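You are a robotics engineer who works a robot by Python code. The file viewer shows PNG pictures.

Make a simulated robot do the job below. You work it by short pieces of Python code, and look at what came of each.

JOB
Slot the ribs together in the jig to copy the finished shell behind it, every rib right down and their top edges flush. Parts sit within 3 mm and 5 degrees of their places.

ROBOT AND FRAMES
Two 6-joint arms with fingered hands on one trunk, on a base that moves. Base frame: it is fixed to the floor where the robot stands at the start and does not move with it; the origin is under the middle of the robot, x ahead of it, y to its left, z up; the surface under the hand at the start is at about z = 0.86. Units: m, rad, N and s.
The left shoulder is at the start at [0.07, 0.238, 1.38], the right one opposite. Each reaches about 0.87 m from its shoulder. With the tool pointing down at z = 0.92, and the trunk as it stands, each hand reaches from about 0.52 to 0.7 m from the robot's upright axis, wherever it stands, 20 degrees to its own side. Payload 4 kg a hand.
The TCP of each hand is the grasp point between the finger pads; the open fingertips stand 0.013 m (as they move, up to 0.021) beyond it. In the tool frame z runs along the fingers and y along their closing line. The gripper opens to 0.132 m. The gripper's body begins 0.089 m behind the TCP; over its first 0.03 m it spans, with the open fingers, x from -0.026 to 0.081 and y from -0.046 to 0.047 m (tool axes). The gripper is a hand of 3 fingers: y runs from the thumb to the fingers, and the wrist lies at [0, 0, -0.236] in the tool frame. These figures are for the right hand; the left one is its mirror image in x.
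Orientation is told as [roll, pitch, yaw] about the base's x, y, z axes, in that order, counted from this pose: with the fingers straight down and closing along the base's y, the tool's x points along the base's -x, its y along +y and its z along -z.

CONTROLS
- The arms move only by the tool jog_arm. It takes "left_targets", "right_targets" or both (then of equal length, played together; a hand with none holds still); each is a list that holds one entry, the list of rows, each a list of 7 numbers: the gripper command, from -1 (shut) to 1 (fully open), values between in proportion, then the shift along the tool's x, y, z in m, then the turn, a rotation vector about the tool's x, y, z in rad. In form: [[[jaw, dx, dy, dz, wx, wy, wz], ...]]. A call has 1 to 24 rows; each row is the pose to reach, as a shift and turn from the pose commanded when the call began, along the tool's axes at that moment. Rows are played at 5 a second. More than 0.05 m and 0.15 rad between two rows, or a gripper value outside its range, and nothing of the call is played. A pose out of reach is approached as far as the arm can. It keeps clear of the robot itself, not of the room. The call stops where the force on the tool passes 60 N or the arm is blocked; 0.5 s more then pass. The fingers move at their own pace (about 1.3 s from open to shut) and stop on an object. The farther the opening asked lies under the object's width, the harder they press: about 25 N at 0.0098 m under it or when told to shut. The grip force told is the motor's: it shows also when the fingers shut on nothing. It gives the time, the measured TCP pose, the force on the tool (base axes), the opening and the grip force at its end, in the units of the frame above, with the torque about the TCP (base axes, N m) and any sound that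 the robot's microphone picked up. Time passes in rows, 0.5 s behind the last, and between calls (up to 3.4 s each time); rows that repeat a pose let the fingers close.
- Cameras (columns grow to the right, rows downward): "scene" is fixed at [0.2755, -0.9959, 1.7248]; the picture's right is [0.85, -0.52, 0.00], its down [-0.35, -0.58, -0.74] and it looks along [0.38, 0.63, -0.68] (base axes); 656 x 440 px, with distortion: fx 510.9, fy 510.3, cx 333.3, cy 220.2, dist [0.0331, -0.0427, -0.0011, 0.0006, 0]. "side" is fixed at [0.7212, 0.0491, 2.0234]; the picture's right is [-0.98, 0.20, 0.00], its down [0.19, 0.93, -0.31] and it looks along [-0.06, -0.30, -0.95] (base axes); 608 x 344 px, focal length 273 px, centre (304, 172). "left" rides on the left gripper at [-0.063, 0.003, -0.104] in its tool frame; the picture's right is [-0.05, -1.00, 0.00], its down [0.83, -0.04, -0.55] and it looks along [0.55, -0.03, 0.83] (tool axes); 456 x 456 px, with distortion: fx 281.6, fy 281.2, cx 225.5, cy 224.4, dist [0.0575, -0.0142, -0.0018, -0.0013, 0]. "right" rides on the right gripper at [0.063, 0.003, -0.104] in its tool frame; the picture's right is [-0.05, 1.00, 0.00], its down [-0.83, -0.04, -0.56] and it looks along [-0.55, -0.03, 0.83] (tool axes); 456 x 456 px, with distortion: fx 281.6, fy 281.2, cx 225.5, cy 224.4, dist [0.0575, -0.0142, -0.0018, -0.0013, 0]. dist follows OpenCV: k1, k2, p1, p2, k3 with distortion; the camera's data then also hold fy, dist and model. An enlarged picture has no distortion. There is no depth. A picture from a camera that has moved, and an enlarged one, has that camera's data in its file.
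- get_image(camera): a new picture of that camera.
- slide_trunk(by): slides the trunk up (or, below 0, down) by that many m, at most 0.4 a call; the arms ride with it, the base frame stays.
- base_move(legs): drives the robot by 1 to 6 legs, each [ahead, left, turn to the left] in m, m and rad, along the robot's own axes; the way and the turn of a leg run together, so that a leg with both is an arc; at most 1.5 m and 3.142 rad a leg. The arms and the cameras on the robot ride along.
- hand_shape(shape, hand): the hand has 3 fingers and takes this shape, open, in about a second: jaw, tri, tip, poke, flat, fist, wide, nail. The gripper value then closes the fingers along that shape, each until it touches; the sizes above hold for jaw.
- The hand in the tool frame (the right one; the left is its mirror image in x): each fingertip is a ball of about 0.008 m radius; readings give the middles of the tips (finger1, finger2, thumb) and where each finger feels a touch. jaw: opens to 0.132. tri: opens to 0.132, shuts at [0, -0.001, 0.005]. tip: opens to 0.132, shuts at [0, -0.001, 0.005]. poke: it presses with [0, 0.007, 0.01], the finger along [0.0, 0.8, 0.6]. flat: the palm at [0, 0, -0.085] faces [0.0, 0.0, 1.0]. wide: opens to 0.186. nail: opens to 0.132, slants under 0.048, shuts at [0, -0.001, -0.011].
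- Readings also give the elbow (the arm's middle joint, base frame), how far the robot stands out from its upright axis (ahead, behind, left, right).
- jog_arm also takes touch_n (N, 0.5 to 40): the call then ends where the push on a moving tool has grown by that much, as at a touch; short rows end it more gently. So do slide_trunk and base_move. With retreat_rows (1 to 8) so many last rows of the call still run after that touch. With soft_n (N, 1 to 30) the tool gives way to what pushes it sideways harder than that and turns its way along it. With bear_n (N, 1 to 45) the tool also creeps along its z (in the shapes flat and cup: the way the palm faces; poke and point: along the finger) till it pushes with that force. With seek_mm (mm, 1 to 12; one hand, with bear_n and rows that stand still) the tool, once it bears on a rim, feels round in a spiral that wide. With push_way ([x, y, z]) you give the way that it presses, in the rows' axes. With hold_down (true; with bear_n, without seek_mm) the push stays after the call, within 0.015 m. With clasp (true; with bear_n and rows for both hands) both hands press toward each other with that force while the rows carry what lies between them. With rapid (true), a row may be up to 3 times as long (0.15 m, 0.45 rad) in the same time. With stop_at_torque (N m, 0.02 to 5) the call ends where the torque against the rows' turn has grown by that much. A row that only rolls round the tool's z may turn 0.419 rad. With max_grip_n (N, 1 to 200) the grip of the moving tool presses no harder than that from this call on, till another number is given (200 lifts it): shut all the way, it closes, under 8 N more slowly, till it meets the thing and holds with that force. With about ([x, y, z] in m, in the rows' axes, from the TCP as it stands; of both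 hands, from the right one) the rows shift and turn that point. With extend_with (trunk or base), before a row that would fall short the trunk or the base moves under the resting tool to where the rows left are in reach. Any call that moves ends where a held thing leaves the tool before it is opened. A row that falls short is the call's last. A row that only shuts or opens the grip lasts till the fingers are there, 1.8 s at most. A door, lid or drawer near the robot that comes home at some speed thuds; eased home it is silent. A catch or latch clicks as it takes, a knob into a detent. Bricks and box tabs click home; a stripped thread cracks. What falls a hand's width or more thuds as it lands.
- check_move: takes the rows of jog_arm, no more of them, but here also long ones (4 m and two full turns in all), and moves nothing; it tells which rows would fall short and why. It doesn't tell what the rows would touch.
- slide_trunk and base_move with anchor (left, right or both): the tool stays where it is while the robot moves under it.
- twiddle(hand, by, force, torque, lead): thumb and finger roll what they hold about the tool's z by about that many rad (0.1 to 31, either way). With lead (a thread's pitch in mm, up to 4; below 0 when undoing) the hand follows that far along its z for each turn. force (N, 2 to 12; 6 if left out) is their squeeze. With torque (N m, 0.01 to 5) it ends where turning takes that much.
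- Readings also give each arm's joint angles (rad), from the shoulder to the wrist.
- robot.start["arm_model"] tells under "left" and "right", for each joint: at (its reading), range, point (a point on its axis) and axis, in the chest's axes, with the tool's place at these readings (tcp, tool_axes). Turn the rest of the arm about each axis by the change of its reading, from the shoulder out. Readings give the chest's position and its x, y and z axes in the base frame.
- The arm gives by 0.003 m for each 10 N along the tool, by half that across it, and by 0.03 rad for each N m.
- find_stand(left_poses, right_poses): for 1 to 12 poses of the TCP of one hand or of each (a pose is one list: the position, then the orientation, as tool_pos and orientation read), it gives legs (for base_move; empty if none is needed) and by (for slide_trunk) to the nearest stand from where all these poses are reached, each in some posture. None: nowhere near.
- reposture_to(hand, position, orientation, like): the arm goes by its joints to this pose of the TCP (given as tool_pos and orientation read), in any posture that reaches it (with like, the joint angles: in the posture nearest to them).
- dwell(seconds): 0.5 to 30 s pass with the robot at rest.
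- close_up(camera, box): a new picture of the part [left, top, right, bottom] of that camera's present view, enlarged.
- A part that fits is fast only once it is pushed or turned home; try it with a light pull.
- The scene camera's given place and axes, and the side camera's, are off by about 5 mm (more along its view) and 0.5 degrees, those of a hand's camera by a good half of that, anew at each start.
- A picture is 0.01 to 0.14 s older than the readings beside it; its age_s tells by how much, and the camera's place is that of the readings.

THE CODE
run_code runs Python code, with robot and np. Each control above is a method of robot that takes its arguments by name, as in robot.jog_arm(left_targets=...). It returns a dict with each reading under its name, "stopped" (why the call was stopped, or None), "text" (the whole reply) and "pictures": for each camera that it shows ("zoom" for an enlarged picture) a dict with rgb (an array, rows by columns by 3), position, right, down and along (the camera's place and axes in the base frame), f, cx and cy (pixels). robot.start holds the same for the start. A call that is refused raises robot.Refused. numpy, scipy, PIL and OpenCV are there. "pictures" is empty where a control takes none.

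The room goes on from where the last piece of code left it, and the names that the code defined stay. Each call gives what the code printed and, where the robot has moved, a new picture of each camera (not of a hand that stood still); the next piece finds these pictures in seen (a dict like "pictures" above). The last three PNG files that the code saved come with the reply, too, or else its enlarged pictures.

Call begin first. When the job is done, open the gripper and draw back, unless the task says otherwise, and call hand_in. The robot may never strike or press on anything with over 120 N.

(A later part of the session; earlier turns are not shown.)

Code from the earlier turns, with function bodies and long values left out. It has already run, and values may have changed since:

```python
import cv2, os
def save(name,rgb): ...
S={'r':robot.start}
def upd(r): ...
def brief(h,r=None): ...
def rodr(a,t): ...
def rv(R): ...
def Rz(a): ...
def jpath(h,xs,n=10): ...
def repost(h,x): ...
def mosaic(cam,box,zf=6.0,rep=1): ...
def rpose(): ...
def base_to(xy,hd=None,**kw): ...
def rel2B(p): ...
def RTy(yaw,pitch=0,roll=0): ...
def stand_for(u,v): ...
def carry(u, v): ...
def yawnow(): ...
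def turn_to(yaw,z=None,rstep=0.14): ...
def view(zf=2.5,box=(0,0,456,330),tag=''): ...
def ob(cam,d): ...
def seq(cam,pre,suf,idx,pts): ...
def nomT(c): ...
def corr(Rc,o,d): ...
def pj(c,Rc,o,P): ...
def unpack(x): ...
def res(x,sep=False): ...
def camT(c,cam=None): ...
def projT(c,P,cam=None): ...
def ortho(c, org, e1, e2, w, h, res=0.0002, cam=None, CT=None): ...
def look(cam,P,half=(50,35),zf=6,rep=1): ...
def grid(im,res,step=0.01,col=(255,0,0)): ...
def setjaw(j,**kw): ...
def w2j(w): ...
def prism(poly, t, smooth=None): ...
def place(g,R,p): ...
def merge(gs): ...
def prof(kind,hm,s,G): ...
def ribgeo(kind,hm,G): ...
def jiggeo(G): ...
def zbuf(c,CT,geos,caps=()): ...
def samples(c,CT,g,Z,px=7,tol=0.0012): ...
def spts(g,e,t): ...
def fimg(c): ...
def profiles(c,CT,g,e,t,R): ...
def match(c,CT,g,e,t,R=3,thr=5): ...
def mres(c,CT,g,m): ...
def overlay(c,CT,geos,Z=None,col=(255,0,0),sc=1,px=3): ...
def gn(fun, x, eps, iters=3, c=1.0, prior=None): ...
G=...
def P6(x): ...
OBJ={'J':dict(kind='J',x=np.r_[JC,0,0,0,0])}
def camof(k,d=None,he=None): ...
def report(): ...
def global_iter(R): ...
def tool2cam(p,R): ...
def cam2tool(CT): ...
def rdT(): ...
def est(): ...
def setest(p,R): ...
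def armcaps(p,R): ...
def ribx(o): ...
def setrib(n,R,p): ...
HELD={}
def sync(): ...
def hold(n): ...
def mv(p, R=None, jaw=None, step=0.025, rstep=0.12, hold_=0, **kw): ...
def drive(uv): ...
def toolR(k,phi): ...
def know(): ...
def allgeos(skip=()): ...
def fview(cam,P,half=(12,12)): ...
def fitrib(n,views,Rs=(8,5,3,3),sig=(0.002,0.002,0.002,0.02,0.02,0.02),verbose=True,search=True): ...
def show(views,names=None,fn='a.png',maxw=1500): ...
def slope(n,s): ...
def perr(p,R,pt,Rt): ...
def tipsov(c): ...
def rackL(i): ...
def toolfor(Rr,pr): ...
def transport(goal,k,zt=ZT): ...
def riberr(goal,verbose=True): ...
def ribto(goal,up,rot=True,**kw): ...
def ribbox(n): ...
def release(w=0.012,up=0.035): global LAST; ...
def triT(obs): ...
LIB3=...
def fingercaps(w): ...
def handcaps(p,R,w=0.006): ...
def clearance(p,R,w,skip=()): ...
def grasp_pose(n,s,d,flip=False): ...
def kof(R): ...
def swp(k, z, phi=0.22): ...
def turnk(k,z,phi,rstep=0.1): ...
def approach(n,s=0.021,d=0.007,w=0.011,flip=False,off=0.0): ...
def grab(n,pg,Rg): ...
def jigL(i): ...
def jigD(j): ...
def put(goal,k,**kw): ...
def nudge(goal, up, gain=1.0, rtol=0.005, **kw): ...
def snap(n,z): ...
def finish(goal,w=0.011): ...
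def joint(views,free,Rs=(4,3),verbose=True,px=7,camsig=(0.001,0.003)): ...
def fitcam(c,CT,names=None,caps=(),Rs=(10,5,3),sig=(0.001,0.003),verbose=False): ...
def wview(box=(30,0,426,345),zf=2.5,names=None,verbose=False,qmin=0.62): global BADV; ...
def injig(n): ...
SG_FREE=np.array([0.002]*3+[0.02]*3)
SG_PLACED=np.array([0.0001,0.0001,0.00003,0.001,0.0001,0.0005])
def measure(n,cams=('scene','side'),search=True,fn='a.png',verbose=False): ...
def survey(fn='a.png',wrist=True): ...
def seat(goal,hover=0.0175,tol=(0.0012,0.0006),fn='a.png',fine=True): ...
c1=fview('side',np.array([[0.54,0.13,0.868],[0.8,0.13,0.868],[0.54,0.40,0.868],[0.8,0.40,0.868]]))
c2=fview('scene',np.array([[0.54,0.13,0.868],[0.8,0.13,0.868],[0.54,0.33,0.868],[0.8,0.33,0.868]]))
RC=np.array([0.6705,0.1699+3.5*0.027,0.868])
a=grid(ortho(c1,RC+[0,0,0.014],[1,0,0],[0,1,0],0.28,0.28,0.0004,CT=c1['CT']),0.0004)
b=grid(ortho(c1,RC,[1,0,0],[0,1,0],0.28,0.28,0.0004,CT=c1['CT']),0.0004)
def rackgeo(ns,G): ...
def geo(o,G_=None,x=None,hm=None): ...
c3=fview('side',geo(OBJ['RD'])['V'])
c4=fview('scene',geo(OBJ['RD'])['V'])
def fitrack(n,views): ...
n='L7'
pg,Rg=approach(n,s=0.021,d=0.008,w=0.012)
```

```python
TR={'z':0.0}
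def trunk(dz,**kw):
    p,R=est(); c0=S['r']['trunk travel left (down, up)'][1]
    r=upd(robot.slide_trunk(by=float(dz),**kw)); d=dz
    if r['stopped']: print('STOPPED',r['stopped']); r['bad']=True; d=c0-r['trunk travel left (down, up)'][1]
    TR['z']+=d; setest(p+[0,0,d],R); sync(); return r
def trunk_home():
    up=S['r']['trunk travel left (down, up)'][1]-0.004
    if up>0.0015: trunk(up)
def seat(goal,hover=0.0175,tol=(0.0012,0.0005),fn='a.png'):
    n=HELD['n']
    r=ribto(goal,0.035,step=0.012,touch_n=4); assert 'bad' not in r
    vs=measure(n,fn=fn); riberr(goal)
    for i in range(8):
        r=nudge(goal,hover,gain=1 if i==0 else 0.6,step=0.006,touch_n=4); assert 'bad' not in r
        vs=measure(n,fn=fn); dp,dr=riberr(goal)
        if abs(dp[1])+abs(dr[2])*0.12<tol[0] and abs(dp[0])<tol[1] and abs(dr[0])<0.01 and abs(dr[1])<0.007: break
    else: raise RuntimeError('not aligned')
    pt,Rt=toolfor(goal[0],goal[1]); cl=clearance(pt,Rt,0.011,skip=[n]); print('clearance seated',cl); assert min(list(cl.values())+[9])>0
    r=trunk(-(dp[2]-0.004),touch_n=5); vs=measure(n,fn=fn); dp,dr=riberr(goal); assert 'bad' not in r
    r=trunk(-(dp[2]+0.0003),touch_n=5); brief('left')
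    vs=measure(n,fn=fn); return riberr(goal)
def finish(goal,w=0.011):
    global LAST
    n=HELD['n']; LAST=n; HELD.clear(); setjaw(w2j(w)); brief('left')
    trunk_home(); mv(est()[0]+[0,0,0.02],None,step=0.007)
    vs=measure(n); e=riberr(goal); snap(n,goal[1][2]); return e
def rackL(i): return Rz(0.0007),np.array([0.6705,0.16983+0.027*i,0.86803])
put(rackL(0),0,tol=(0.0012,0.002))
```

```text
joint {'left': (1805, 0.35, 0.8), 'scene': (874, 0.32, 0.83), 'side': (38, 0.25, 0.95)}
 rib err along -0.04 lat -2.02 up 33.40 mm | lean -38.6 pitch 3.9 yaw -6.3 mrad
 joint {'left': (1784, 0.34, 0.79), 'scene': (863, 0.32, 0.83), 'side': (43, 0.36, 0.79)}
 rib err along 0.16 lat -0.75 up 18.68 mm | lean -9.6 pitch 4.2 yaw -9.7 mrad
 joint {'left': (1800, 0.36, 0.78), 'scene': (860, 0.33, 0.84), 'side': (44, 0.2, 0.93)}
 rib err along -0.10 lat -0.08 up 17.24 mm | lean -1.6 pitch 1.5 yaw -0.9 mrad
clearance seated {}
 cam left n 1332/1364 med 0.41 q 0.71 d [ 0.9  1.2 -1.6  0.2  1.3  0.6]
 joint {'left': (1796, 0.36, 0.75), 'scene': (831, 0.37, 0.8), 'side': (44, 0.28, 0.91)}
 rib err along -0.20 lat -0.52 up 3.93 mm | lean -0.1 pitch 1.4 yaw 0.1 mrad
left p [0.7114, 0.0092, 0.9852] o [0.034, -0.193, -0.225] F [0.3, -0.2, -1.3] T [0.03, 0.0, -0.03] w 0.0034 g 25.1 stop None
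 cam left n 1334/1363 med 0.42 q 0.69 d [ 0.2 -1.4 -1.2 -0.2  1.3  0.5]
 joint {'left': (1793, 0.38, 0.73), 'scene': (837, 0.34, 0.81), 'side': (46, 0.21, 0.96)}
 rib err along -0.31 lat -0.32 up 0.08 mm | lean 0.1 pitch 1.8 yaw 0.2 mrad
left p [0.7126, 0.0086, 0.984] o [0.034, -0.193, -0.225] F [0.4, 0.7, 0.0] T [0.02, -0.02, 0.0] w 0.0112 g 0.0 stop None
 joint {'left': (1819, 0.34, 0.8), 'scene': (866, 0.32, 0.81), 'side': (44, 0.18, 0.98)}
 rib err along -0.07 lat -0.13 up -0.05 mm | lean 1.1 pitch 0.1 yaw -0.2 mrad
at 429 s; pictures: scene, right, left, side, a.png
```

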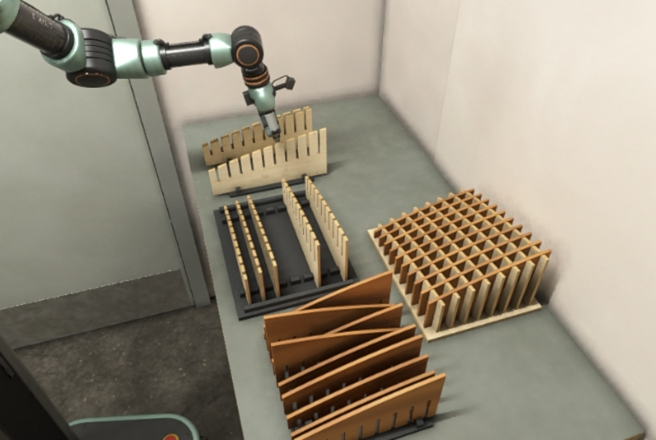

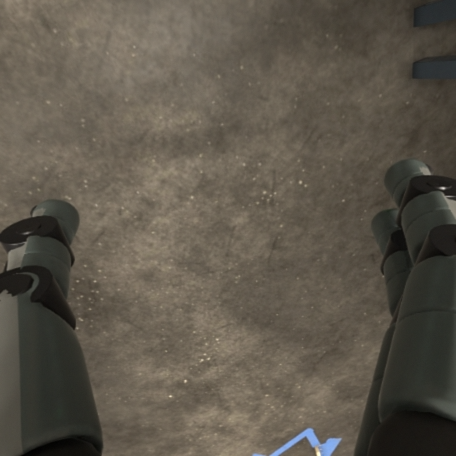

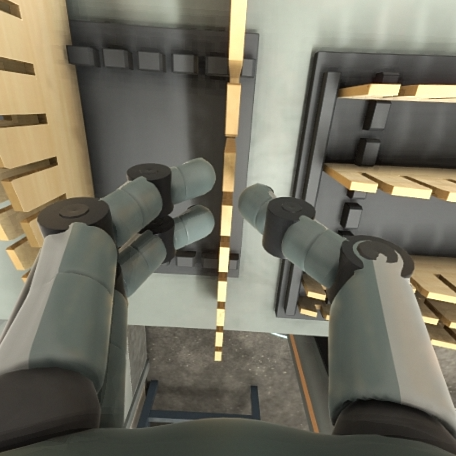

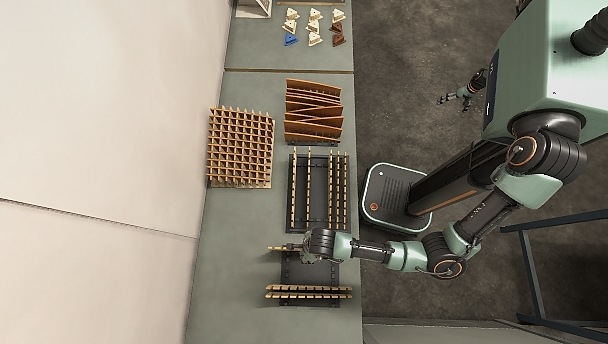

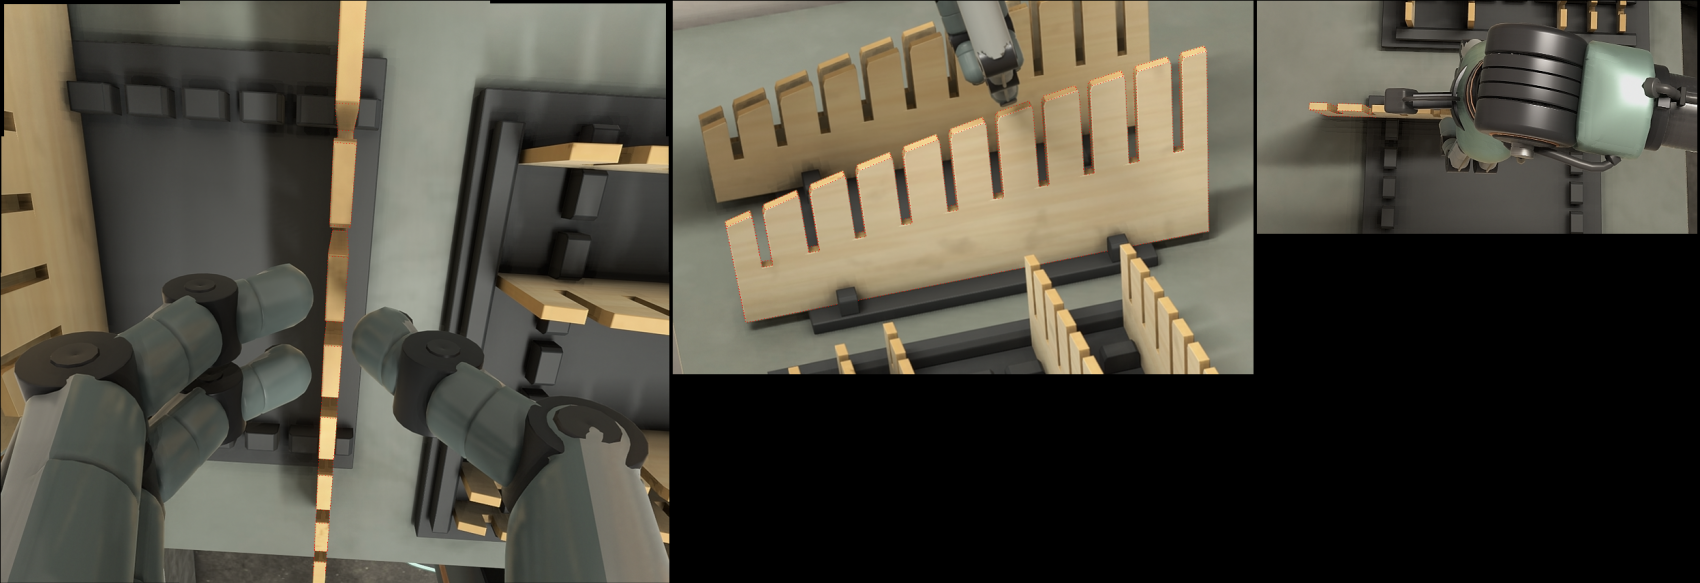

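```python
for fl in (False,True):
  for d in (0.006,0.0068):
    for off in (0,0.0008):
        pg,Rg=grasp_pose('L5',0.021,d,fl); o_=off if fl else -off; print(fl,d,o_,clearance(pg+Rg[:,1]*o_,Rg,0.0105))
def grab(n,pg,Rg):
    dz=est()[0][2]-pg[2]
    r=trunk(-dz,touch_n=3); assert 'bad' not in r
    c=wview(); print(perr(*est(),pg,Rg),clearance(*est(),S['r']['left_width']))
    e=est()[0]-pg
    if abs(e[2])>0.0008: trunk(-e[2],touch_n=3)
    r=setjaw(-1); brief('left'); print(r.get('left_touch'))
    assert r['left_finger_force']>15 and r['left_width']>0.0008 and len(r['left_touch'])>=3
    hold(n); trunk_home()
    r=mv(est()[0]+[0,0,0.012],None,step=0.006); brief('left'); assert 'bad' not in r
    return measure(n,cams=('scene',))
def approach(n,s=0.021,d=0.007,w=0.011,flip=False,off=0.0,tol=0.0006):
    pg,Rg=grasp_pose(n,s,d,flip); k=kof(Rg); pg=pg+Rg[:,1]*off
    cl=clearance(pg,Rg,w); print('clearance at grasp',cl); assert min(cl.values())>0.3
    trunk_home(); p,R=est(); z=1.065
    if p[2]<z-0.002: r=mv([p[0],p[1],z],None,step=0.015); assert 'bad' not in r
    setjaw(w2j(0.02)); setjaw(w2j(w)); turnk(k,z,np.arcsin(-Rg[2,0])); drive(pg[:2])
    r=mv([pg[0],pg[1],z],Rg); assert 'bad' not in r
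    r=mv(pg+[0,0,0.036],Rg,step=0.012,touch_n=4); assert 'bad' not in r
    c=wview(); print(perr(*est(),pg,Rg))
    ph=pg+[0,0,0.018]
    r=mv(ph,Rg,step=0.008,touch_n=4); assert 'bad' not in r
    for i in range(7):
        c=wview(); ew=est()[0]-ph; e=Rg.T@ew; er=Rg.T@rv(est()[1]@Rg.T); print(perr(*est(),pg,Rg))
        if abs(e[1])<tol and abs(er[2])<0.007 and np.abs(er).max()<0.012 and np.hypot(*ew[:2])<0.0012: break
        mv(ph+ew*0.4,cv2.Rodrigues(Rg@er*0.4)[0]@Rg if np.abs(er).max()>0.006 else None)
    else: raise RuntimeError('hover not aligned')
    print('width',S['r']['left_width'],'clearance',clearance(np.r_[est()[0][:2],pg[2]],est()[1],S['r']['left_width']))
    return pg,Rg
n='L5'; pg,Rg=approach(n,s=0.021,d=0.0065,w=0.0105,flip=True,off=0.0008,tol=0.0004)
```

```text
False 0.006 0 {'L5': 2.0, 'L6': -1.1}
False 0.006 -0.0008 {'L5': 1.2, 'L6': -0.7}
False 0.0068 0 {'L5': 2.0, 'L6': -1.7}
False 0.0068 -0.0008 {'L5': 1.2, 'L6': -1.1}
True 0.006 0 {'L5': 2.0, 'L6': 0.4}
True 0.006 0.0008 {'L5': 1.6, 'L6': 1.0}
True 0.0068 0 {'L5': 2.0, 'L6': -0.1}
True 0.0068 0.0008 {'L5': 1.7, 'L6': 0.6}
clearance at grasp {'L5': 1.7, 'L6': 0.8}
('dp', array([-0.57, -2.9 , 37.97]), 'dr', array([ 1.1, -6.4,  4.9]))
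('dp', array([-0.29,  0.33, 17.33]), 'dr', array([ 2.9, -0.9, -4.8]))
width 0.01 clearance {'L5': 1.7, 'L6': 0.8}
at 447 s; pictures: scene, right, left, side, 1426_zoom.png, 1427_zoom.png, 1428_zoom.png
```

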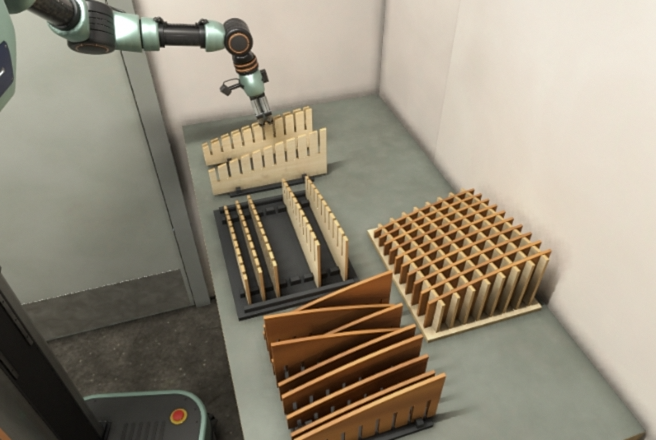

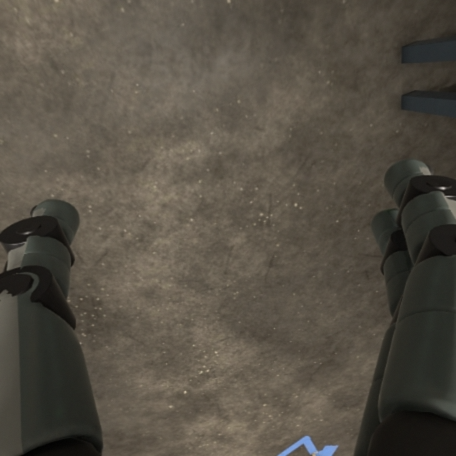

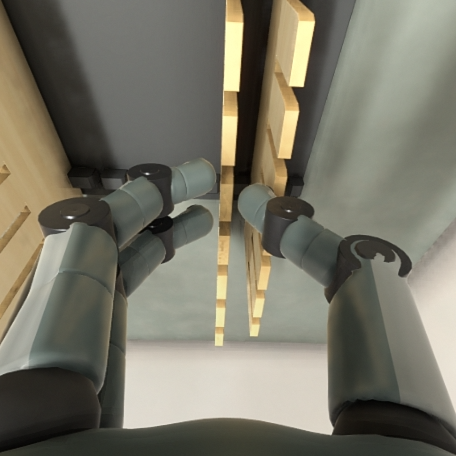

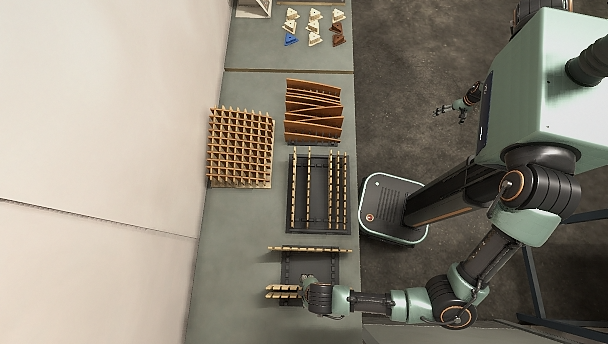

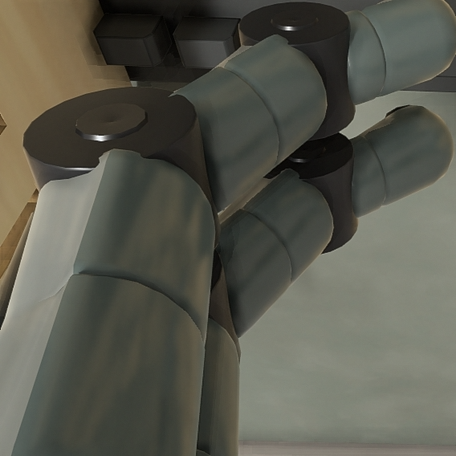

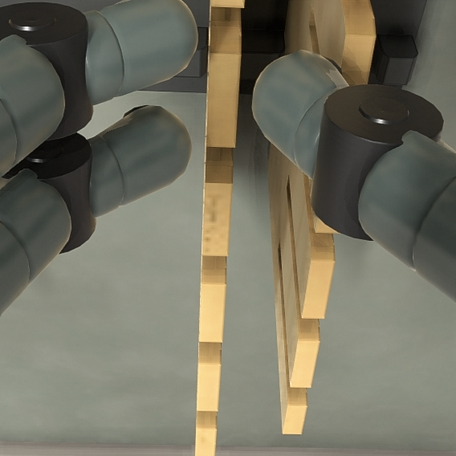

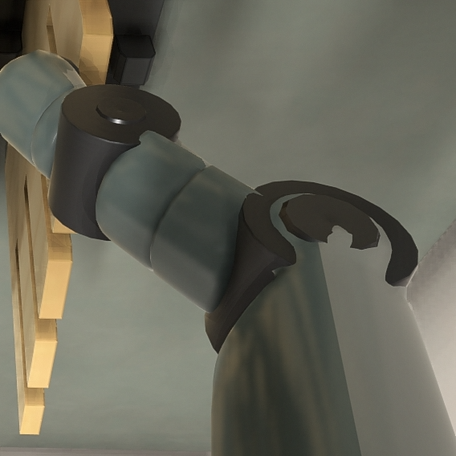

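```python
vs=grab(n,pg,Rg); print(OBJ[n]['x']*1000,HELD['p']*1000); show(vs,['L5','L6'],maxw=1700)
```

```text
('dp', array([-0.38,  0.38, -0.39]), 'dr', array([ 4.9, -3.8, -5.5])) {'L5': 1.8, 'L6': 0.5}
left p [0.7424, 0.1416, 0.9676] o [-0.004, 0.193, 2.911] F [-0.8, 0.5, -0.1] T [-0.02, -0.01, 0.03] w 0.0036 g 24.6 stop None
[[-0.0122, 0.0037, 0.0044], [0.0103, 0.0037, 0.0046], [0.0006, -0.0027, 0.0034]]
left p [0.7415, 0.142, 0.9986] o [-0.006, 0.193, 2.911] F [1.0, -0.1, -0.8] T [0.01, -0.01, 0.01] w 0.0036 g 25.2 stop None
 joint {'left': (1232, 0.27, 0.82), 'scene': (660, 0.41, 0.64)}
[671.4222 304.3134 898.5533  -3.4853  -4.4784  -7.6974  -0.    ] [-39.1267   1.4729  93.3771]
at 453 s; pictures: scene, left, side, a.png
```

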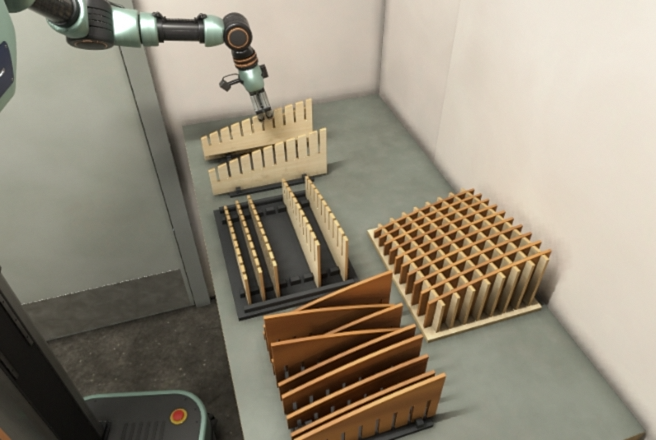

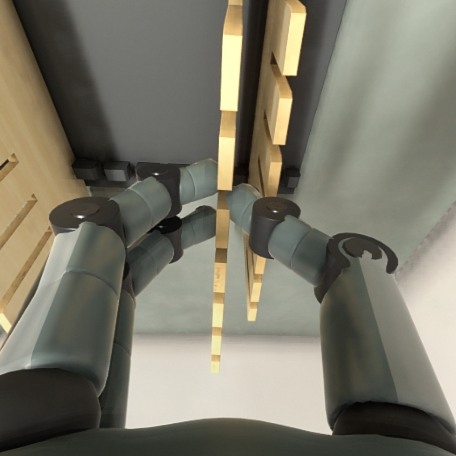

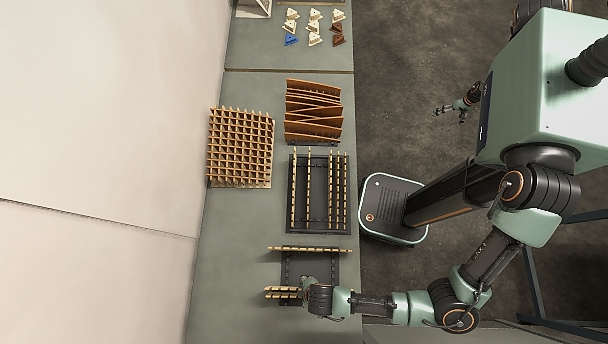

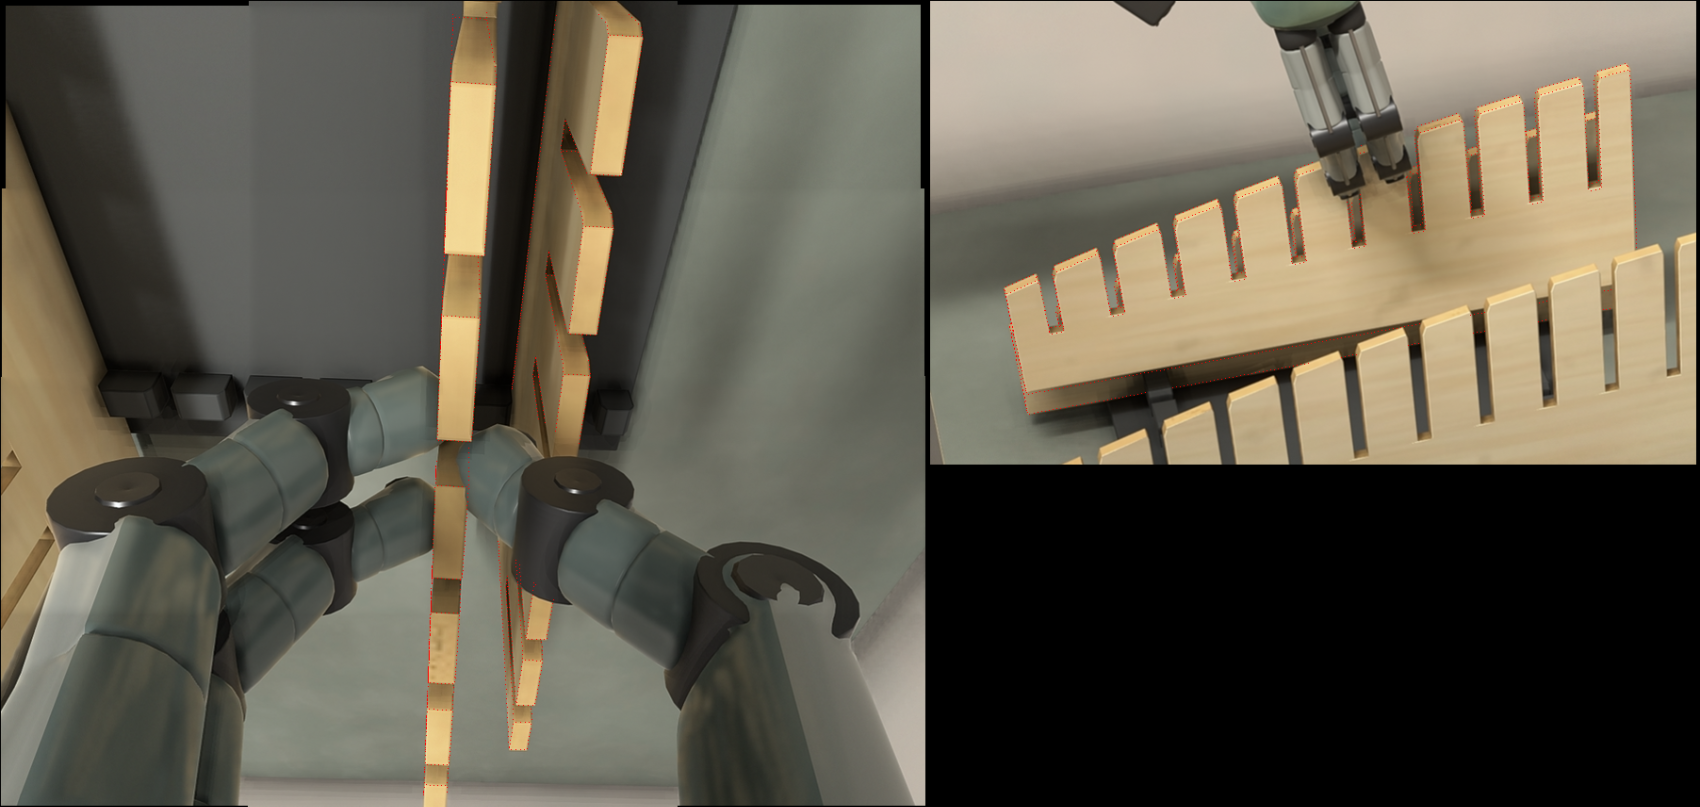

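```python
def seatfin(goal,**kw):
    dp,dr=seat(goal,**kw)
    assert abs(dp[2])<0.0012 and abs(dr[0])<0.02 and abs(dr[1])<0.006,'not seated'
    return finish(goal)
def put(goal,k,**kw): transport(goal,k); return seatfin(goal,**kw)
seatfin(rackL(3),tol=(0.0012,0.002))
n='L6'; pg,Rg=approach(n,s=0.021,d=0.008,w=0.012); vs=grab(n,pg,Rg)
```

```text
joint {'left': (1317, 0.3, 0.85), 'scene': (656, 0.59, 0.59), 'side': (54, 0.23, 0.87)}
 rib err along 2.13 lat 0.48 up 34.29 mm | lean 0.9 pitch -16.9 yaw -3.9 mrad
 joint {'left': (1044, 0.26, 0.86), 'scene': (585, 0.27, 0.81), 'side': (75, 0.47, 0.69)}
 rib err along -0.31 lat 3.07 up 17.21 mm | lean 48.2 pitch -2.8 yaw 4.3 mrad
 joint {'left': (1055, 0.26, 0.86), 'scene': (617, 0.26, 0.82), 'side': (75, 0.21, 0.95)}
 rib err along 0.56 lat 1.50 up 18.00 mm | lean 1.4 pitch -3.3 yaw 5.3 mrad
 joint {'left': (1048, 0.24, 0.85), 'scene': (600, 0.28, 0.8), 'side': (75, 0.31, 0.91)}
 rib err along -0.66 lat 1.14 up 17.41 mm | lean 2.0 pitch -3.7 yaw 5.3 mrad
 joint {'left': (1048, 0.27, 0.85), 'scene': (601, 0.31, 0.76), 'side': (76, 0.2, 0.95)}
 rib err along -1.24 lat 0.47 up 17.58 mm | lean -0.4 pitch 7.0 yaw -0.6 mrad
clearance seated {}
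 joint {'left': (941, 0.26, 0.88), 'scene': (508, 0.31, 0.8), 'side': (75, 0.32, 0.95)}
 rib err along -1.48 lat -0.02 up 3.78 mm | lean -3.1 pitch 5.2 yaw -3.9 mrad
left p [0.7284, 0.0898, 0.9671] o [0.04, 0.168, 2.916] F [-0.5, -0.4, -0.8] T [-0.01, -0.02, -0.01] w 0.0031 g 24.7 stop None
 joint {'left': (918, 0.25, 0.86), 'scene': (473, 0.3, 0.82), 'side': (75, 0.28, 0.95)}
 rib err along -1.27 lat -0.03 up 0.15 mm | lean 1.1 pitch 0.3 yaw -3.8 mrad
left p [0.7296, 0.0889, 0.968] o [0.04, 0.168, 2.916] F [-0.1, -0.2, -0.6] T [-0.04, -0.04, 0.01] w 0.0104 g 0.0 stop None
 joint {'left': (1240, 0.29, 0.82), 'scene': (518, 0.34, 0.81), 'side': (71, 0.22, 0.94)}
 rib err along -1.06 lat 0.21 up -0.04 mm | lean 0.7 pitch -1.2 yaw -5.3 mrad
clearance at grasp {'L6': 2.8}
('dp', array([ 2.23, -3.56, 35.76]), 'dr', array([1.5, 5.3, 0.5]))
('dp', array([ 0.74,  0.1 , 18.1 ]), 'dr', array([-0.7, -2. ,  0.9]))
width 0.0119 clearance {'L6': 2.8}
('dp', array([ 0.61,  0.52, -0.2 ]), 'dr', array([ 0.4, -2.2,  1.3])) {'L6': 2.6}
left p [0.749, 0.1679, 0.958] o [0.002, -0.198, -0.226] F [0.8, 1.2, 0.0] T [0.03, -0.02, 0.01] w 0.0027 g 25.3 stop None
[[-0.0112, 0.0034, 0.0047], [0.0127, 0.0028, 0.0033], [-0.0002, -0.0029, 0.0028]]
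left p [0.7487, 0.1688, 0.9891] o [0.002, -0.2, -0.226] F [0.7, 0.4, -0.7] T [-0.02, -0.01, -0.01] w 0.0029 g 25.1 stop None
 joint {'left': (1277, 0.28, 0.83), 'scene': (638, 0.31, 0.83)}
at 494 s; pictures: scene, right, left, side, a.png
```

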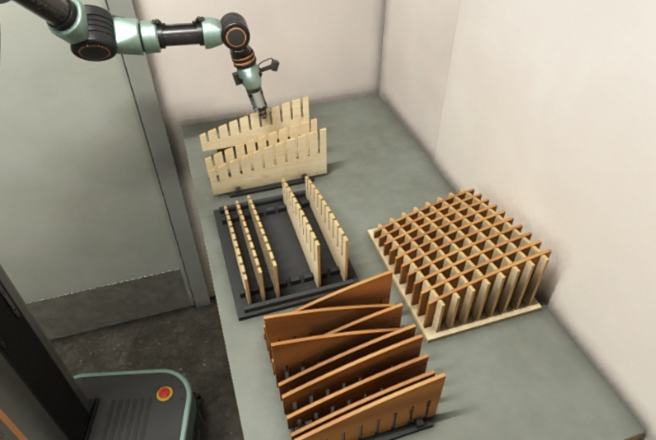

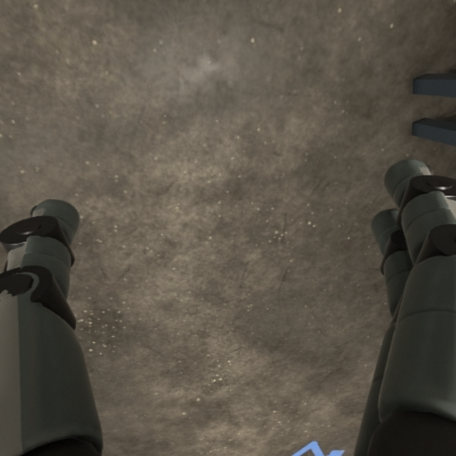

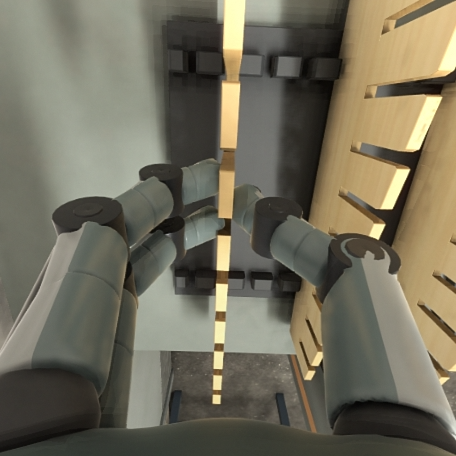

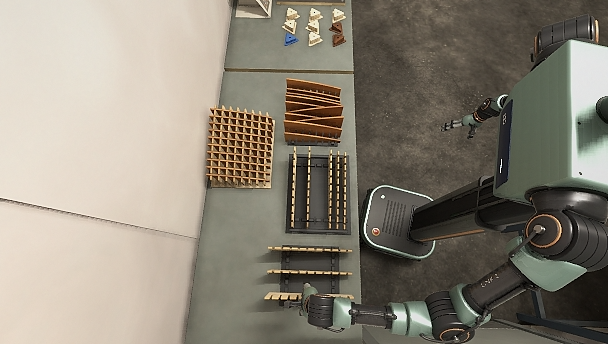

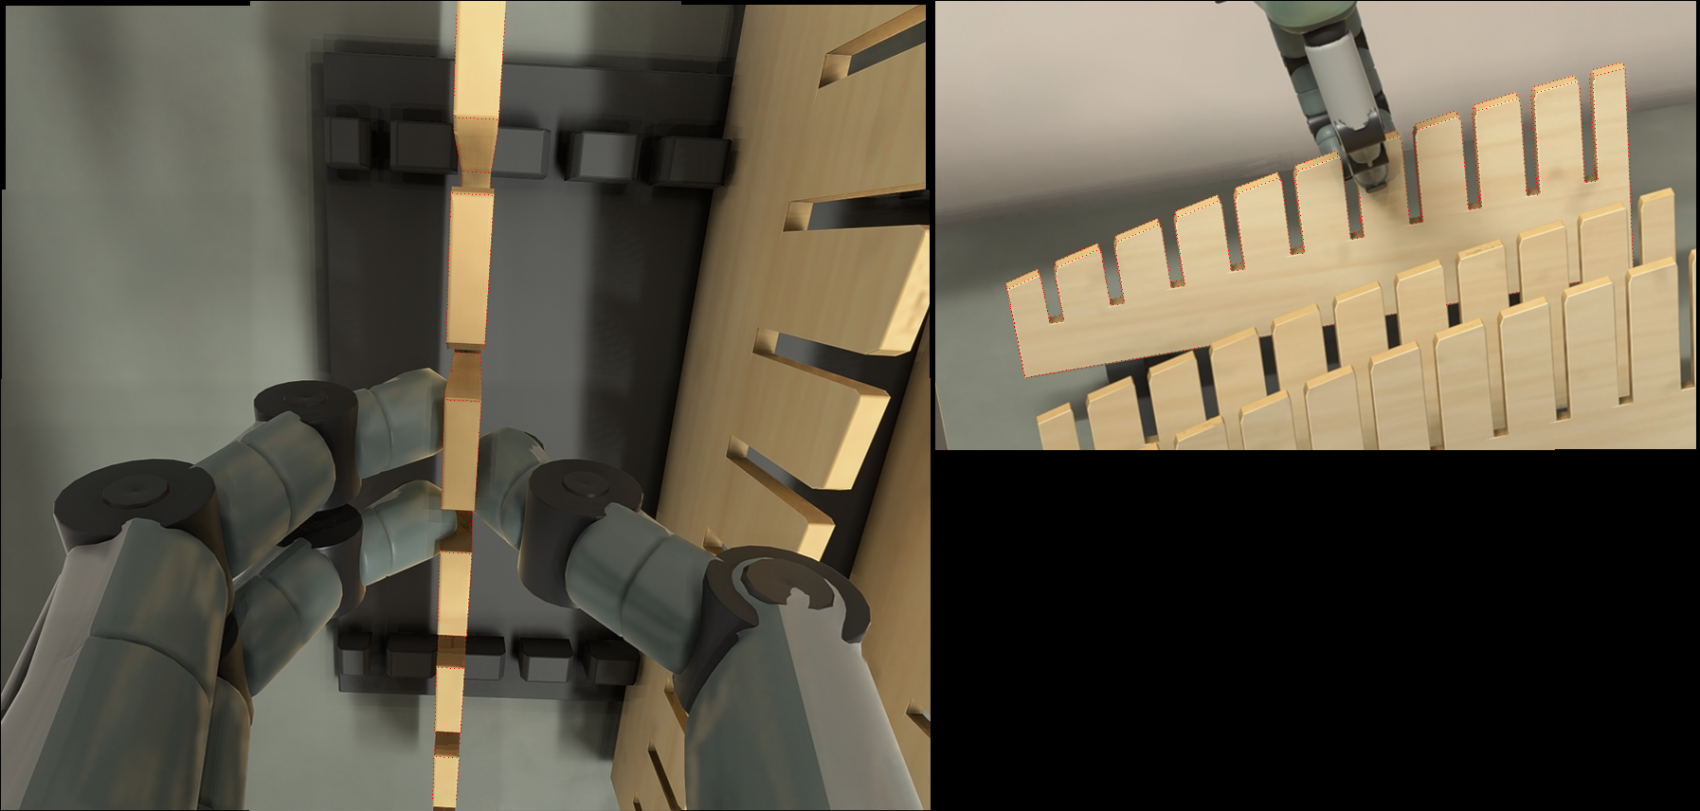

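```python
put(jigL(3),-1)
```

```text
joint {'left': (2214, 0.22, 0.87), 'scene': (2475, 0.29, 0.83), 'side': (947, 0.23, 0.91)}
 rib err along -4.47 lat -0.75 up 33.33 mm | lean -1.8 pitch 7.3 yaw 3.7 mrad
 joint {'left': (2010, 0.21, 0.85), 'scene': (2436, 0.28, 0.84), 'side': (950, 0.23, 0.91)}
 rib err along -0.75 lat 1.24 up 17.16 mm | lean 4.9 pitch 3.7 yaw 4.9 mrad
 joint {'left': (2033, 0.2, 0.85), 'scene': (2441, 0.28, 0.83), 'side': (950, 0.24, 0.9)}
 rib err along -0.52 lat 0.51 up 16.90 mm | lean 4.8 pitch 3.7 yaw 4.9 mrad
 joint {'left': (2035, 0.2, 0.85), 'scene': (2440, 0.28, 0.84), 'side': (943, 0.24, 0.92)}
 rib err along -0.27 lat -0.08 up 17.69 mm | lean 5.0 pitch 4.2 yaw 5.1 mrad
clearance seated {'L0': 1.3, 'L4': 10.5}
 joint {'left': (1884, 0.21, 0.85), 'scene': (2382, 0.29, 0.84), 'side': (947, 0.22, 0.91)}
 rib err along -0.35 lat 0.14 up 5.08 mm | lean 5.0 pitch 20.7 yaw 3.5 mrad
left p [0.5888, -0.2328, 0.9617] o [0.038, -0.207, -1.809] F [0.1, 0.1, 1.7] T [-0.02, -0.02, -0.04] w 0.0032 g 25.0 stop None
 joint {'left': (1776, 0.21, 0.86), 'scene': (2364, 0.29, 0.84), 'side': (952, 0.23, 0.9)}
 rib err along -0.14 lat 0.05 up 0.16 mm | lean 1.4 pitch 0.4 yaw 2.3 mrad
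left p [0.5872, -0.2333, 0.9588] o [0.038, -0.209, -1.809] F [-0.6, -0.4, -1.1] T [-0.01, -0.03, -0.01] w 0.0108 g 0.0 stop None
 joint {'left': (2395, 0.21, 0.87), 'scene': (2516, 0.28, 0.84), 'side': (934, 0.24, 0.9)}
 rib err along 0.09 lat -0.00 up 0.20 mm | lean -1.3 pitch 0.4 yaw 2.3 mrad
at 521 s; pictures: scene, right, left, side, a.png
```

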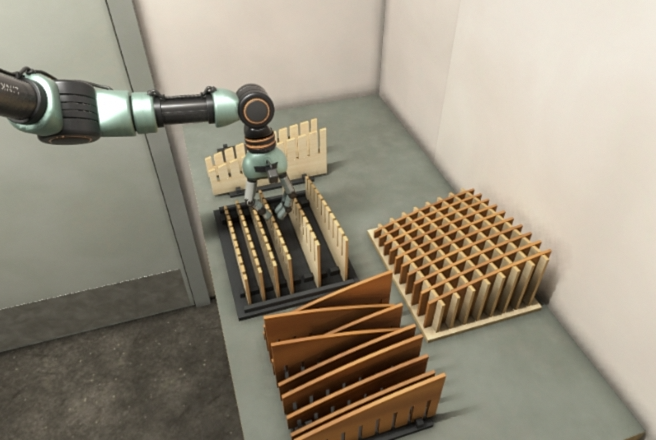

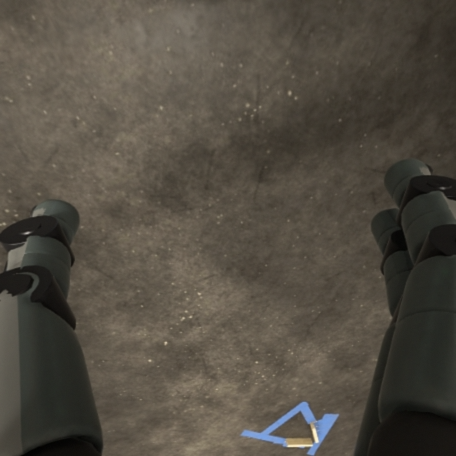

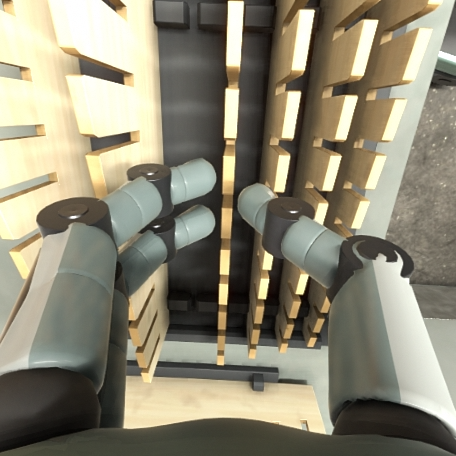

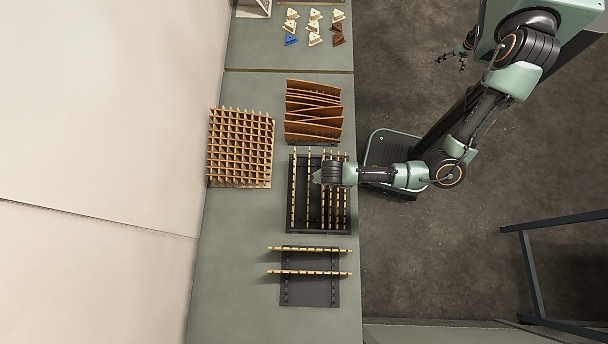

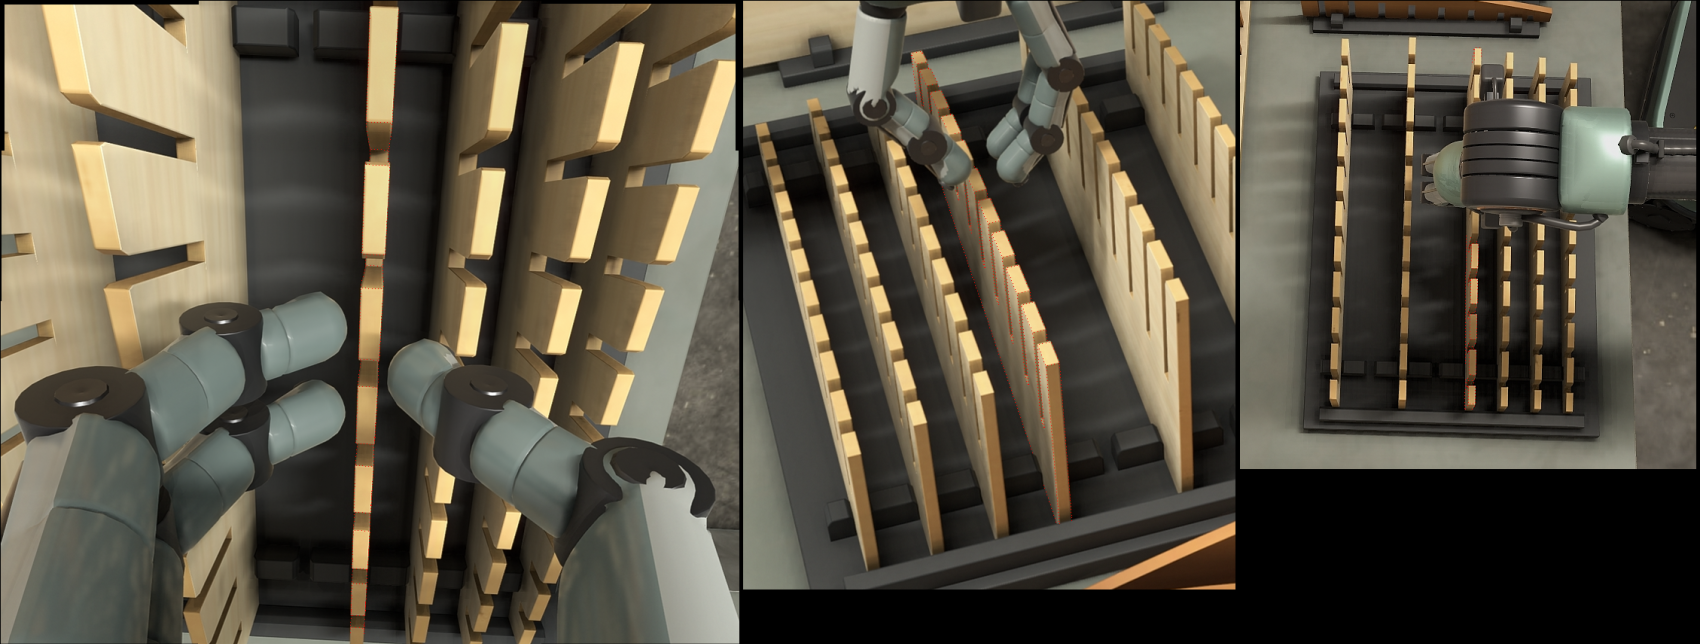

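```python
def measure(n,cams=('scene','side'),search=True,fn='a.png',verbose=False):
    c=wview(names=[k for k in OBJ if k!=n],qmin=0.55); vs=[c]+[fview(k,ribbox(n)) for k in cams]
    def qual():
        gs=allgeos(); a=b=0
        for c in vs:
            m=match(c,c['CT'],gs[n],*samples(c,c['CT'],gs[n],zbuf(c,c['CT'],gs.values(),c['caps']),px=6),R=3)
            if m: a+=np.sum(np.abs(mres(c,c['CT'],gs[n],m)/m['w'])<0.9); b+=m['N']
        return a/b
    fitrib(n,vs,search=search,verbose=verbose); q=qual()
    if q<0.8:
        best=(q,OBJ[n]['x'].copy()); Rr,pr=ribx(OBJ[n]); piv=np.array([0.02,0,OBJ[n]['hm']])
        for a in (0.015,-0.015,0.03,-0.03,0.05,-0.05,0.075,-0.075):
            R=Rr@rodr([1,0,0],a); setrib(n,R,pr+Rr@piv-R@piv); fitrib(n,vs,search=False,Rs=(6,4,3),verbose=False); q=qual()
            if q>best[0]: best=(q,OBJ[n]['x'].copy())
            if q>0.84: break
        q=best[0]; setrib(n,*P6(best[1]))
        if HELD: hold(n)
    free={k:SG_PLACED for k in OBJ if injig(k) and abs(OBJ[n]['x'][1]-OBJ['J']['x'][1])<0.16}; free[n]=SG_FREE
    jq=joint(vs,free,Rs=(3,),verbose=False); print('  q %.2f'%q,{k:v[1] for k,v in jq.items()},end='')
    if fn: show(vs,[n],fn,maxw=1700)
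    return vs
n='L4'; pg,Rg=approach(n,s=0.021,d=0.008,w=0.012); vs=grab(n,pg,Rg)
put(rackL(6),0,tol=(0.0012,0.002))
```

```text
clearance at grasp {'L4': 2.8}
('dp', array([-1.55, -1.  , 36.61]), 'dr', array([ 1.1,  0.4, -1. ]))
('dp', array([-1.11,  1.48, 17.65]), 'dr', array([ 1.1,  0.3, -0.9]))
('dp', array([ 0.15,  0.59, 17.84]), 'dr', array([ 1.3,  0.5, -0.9]))
width 0.0125 clearance {'L4': 3.2}
('dp', array([0.53, 0.99, 0.66]), 'dr', array([ 1.1, -0.2, -0.7])) {'L4': 2.9}
left p [0.6485, -0.2432, 0.9827] o [0.002, -0.192, -1.8] F [0.2, -0.6, 1.2] T [-0.02, 0.0, -0.01] w 0.0033 g 24.8 stop None
[[-0.0121, 0.0029, 0.0053], [0.0106, 0.0027, 0.0047], [-0.0004, -0.0031, 0.0032]]
left p [0.6483, -0.2429, 1.0141] o [0.002, -0.192, -1.8] F [-0.6, -0.3, -0.3] T [0.01, 0.01, 0.0] w 0.0033 g 24.8 stop None
  q 0.77 {'left': 0.25, 'scene': 0.25}  q 0.86 {'left': 0.28, 'scene': 0.27, 'side': 0.15} rib err along -0.91 lat -0.06 up 34.25 mm | lean -11.2 pitch -3.2 yaw -6.2 mrad
  q 0.86 {'left': 0.26, 'scene': 0.26, 'side': 0.24} rib err along 0.28 lat 0.49 up 18.17 mm | lean 3.6 pitch -4.4 yaw -2.2 mrad
clearance seated {}
  q 0.86 {'left': 0.27, 'scene': 0.29, 'side': 0.2} rib err along 0.21 lat 0.02 up 4.26 mm | lean 3.9 pitch -4.0 yaw -1.9 mrad
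left p [0.747, 0.1666, 0.9805] o [0.05, -0.197, -0.23] F [0.1, -0.1, -0.8] T [-0.02, 0.01, 0.02] w 0.003 g 25.2 stop None
  q 0.84 {'left': 0.26, 'scene': 0.3, 'side': 0.22} rib err along -0.12 lat 0.12 up -0.08 mm | lean 4.6 pitch 0.8 yaw -0.9 mrad
left p [0.746, 0.1664, 0.9795] o [0.05, -0.197, -0.23] F [0.2, 0.2, -0.4] T [-0.01, -0.01, 0.0] w 0.0108 g 0.0 stop None
  q 0.87 {'left': 0.24, 'scene': 0.29, 'side': 0.29} rib err along -0.13 lat 0.20 up -0.13 mm | lean -3.1 pitch 0.4 yaw -0.9 mrad
at 565 s; pictures: scene, right, left, side, a.png
```

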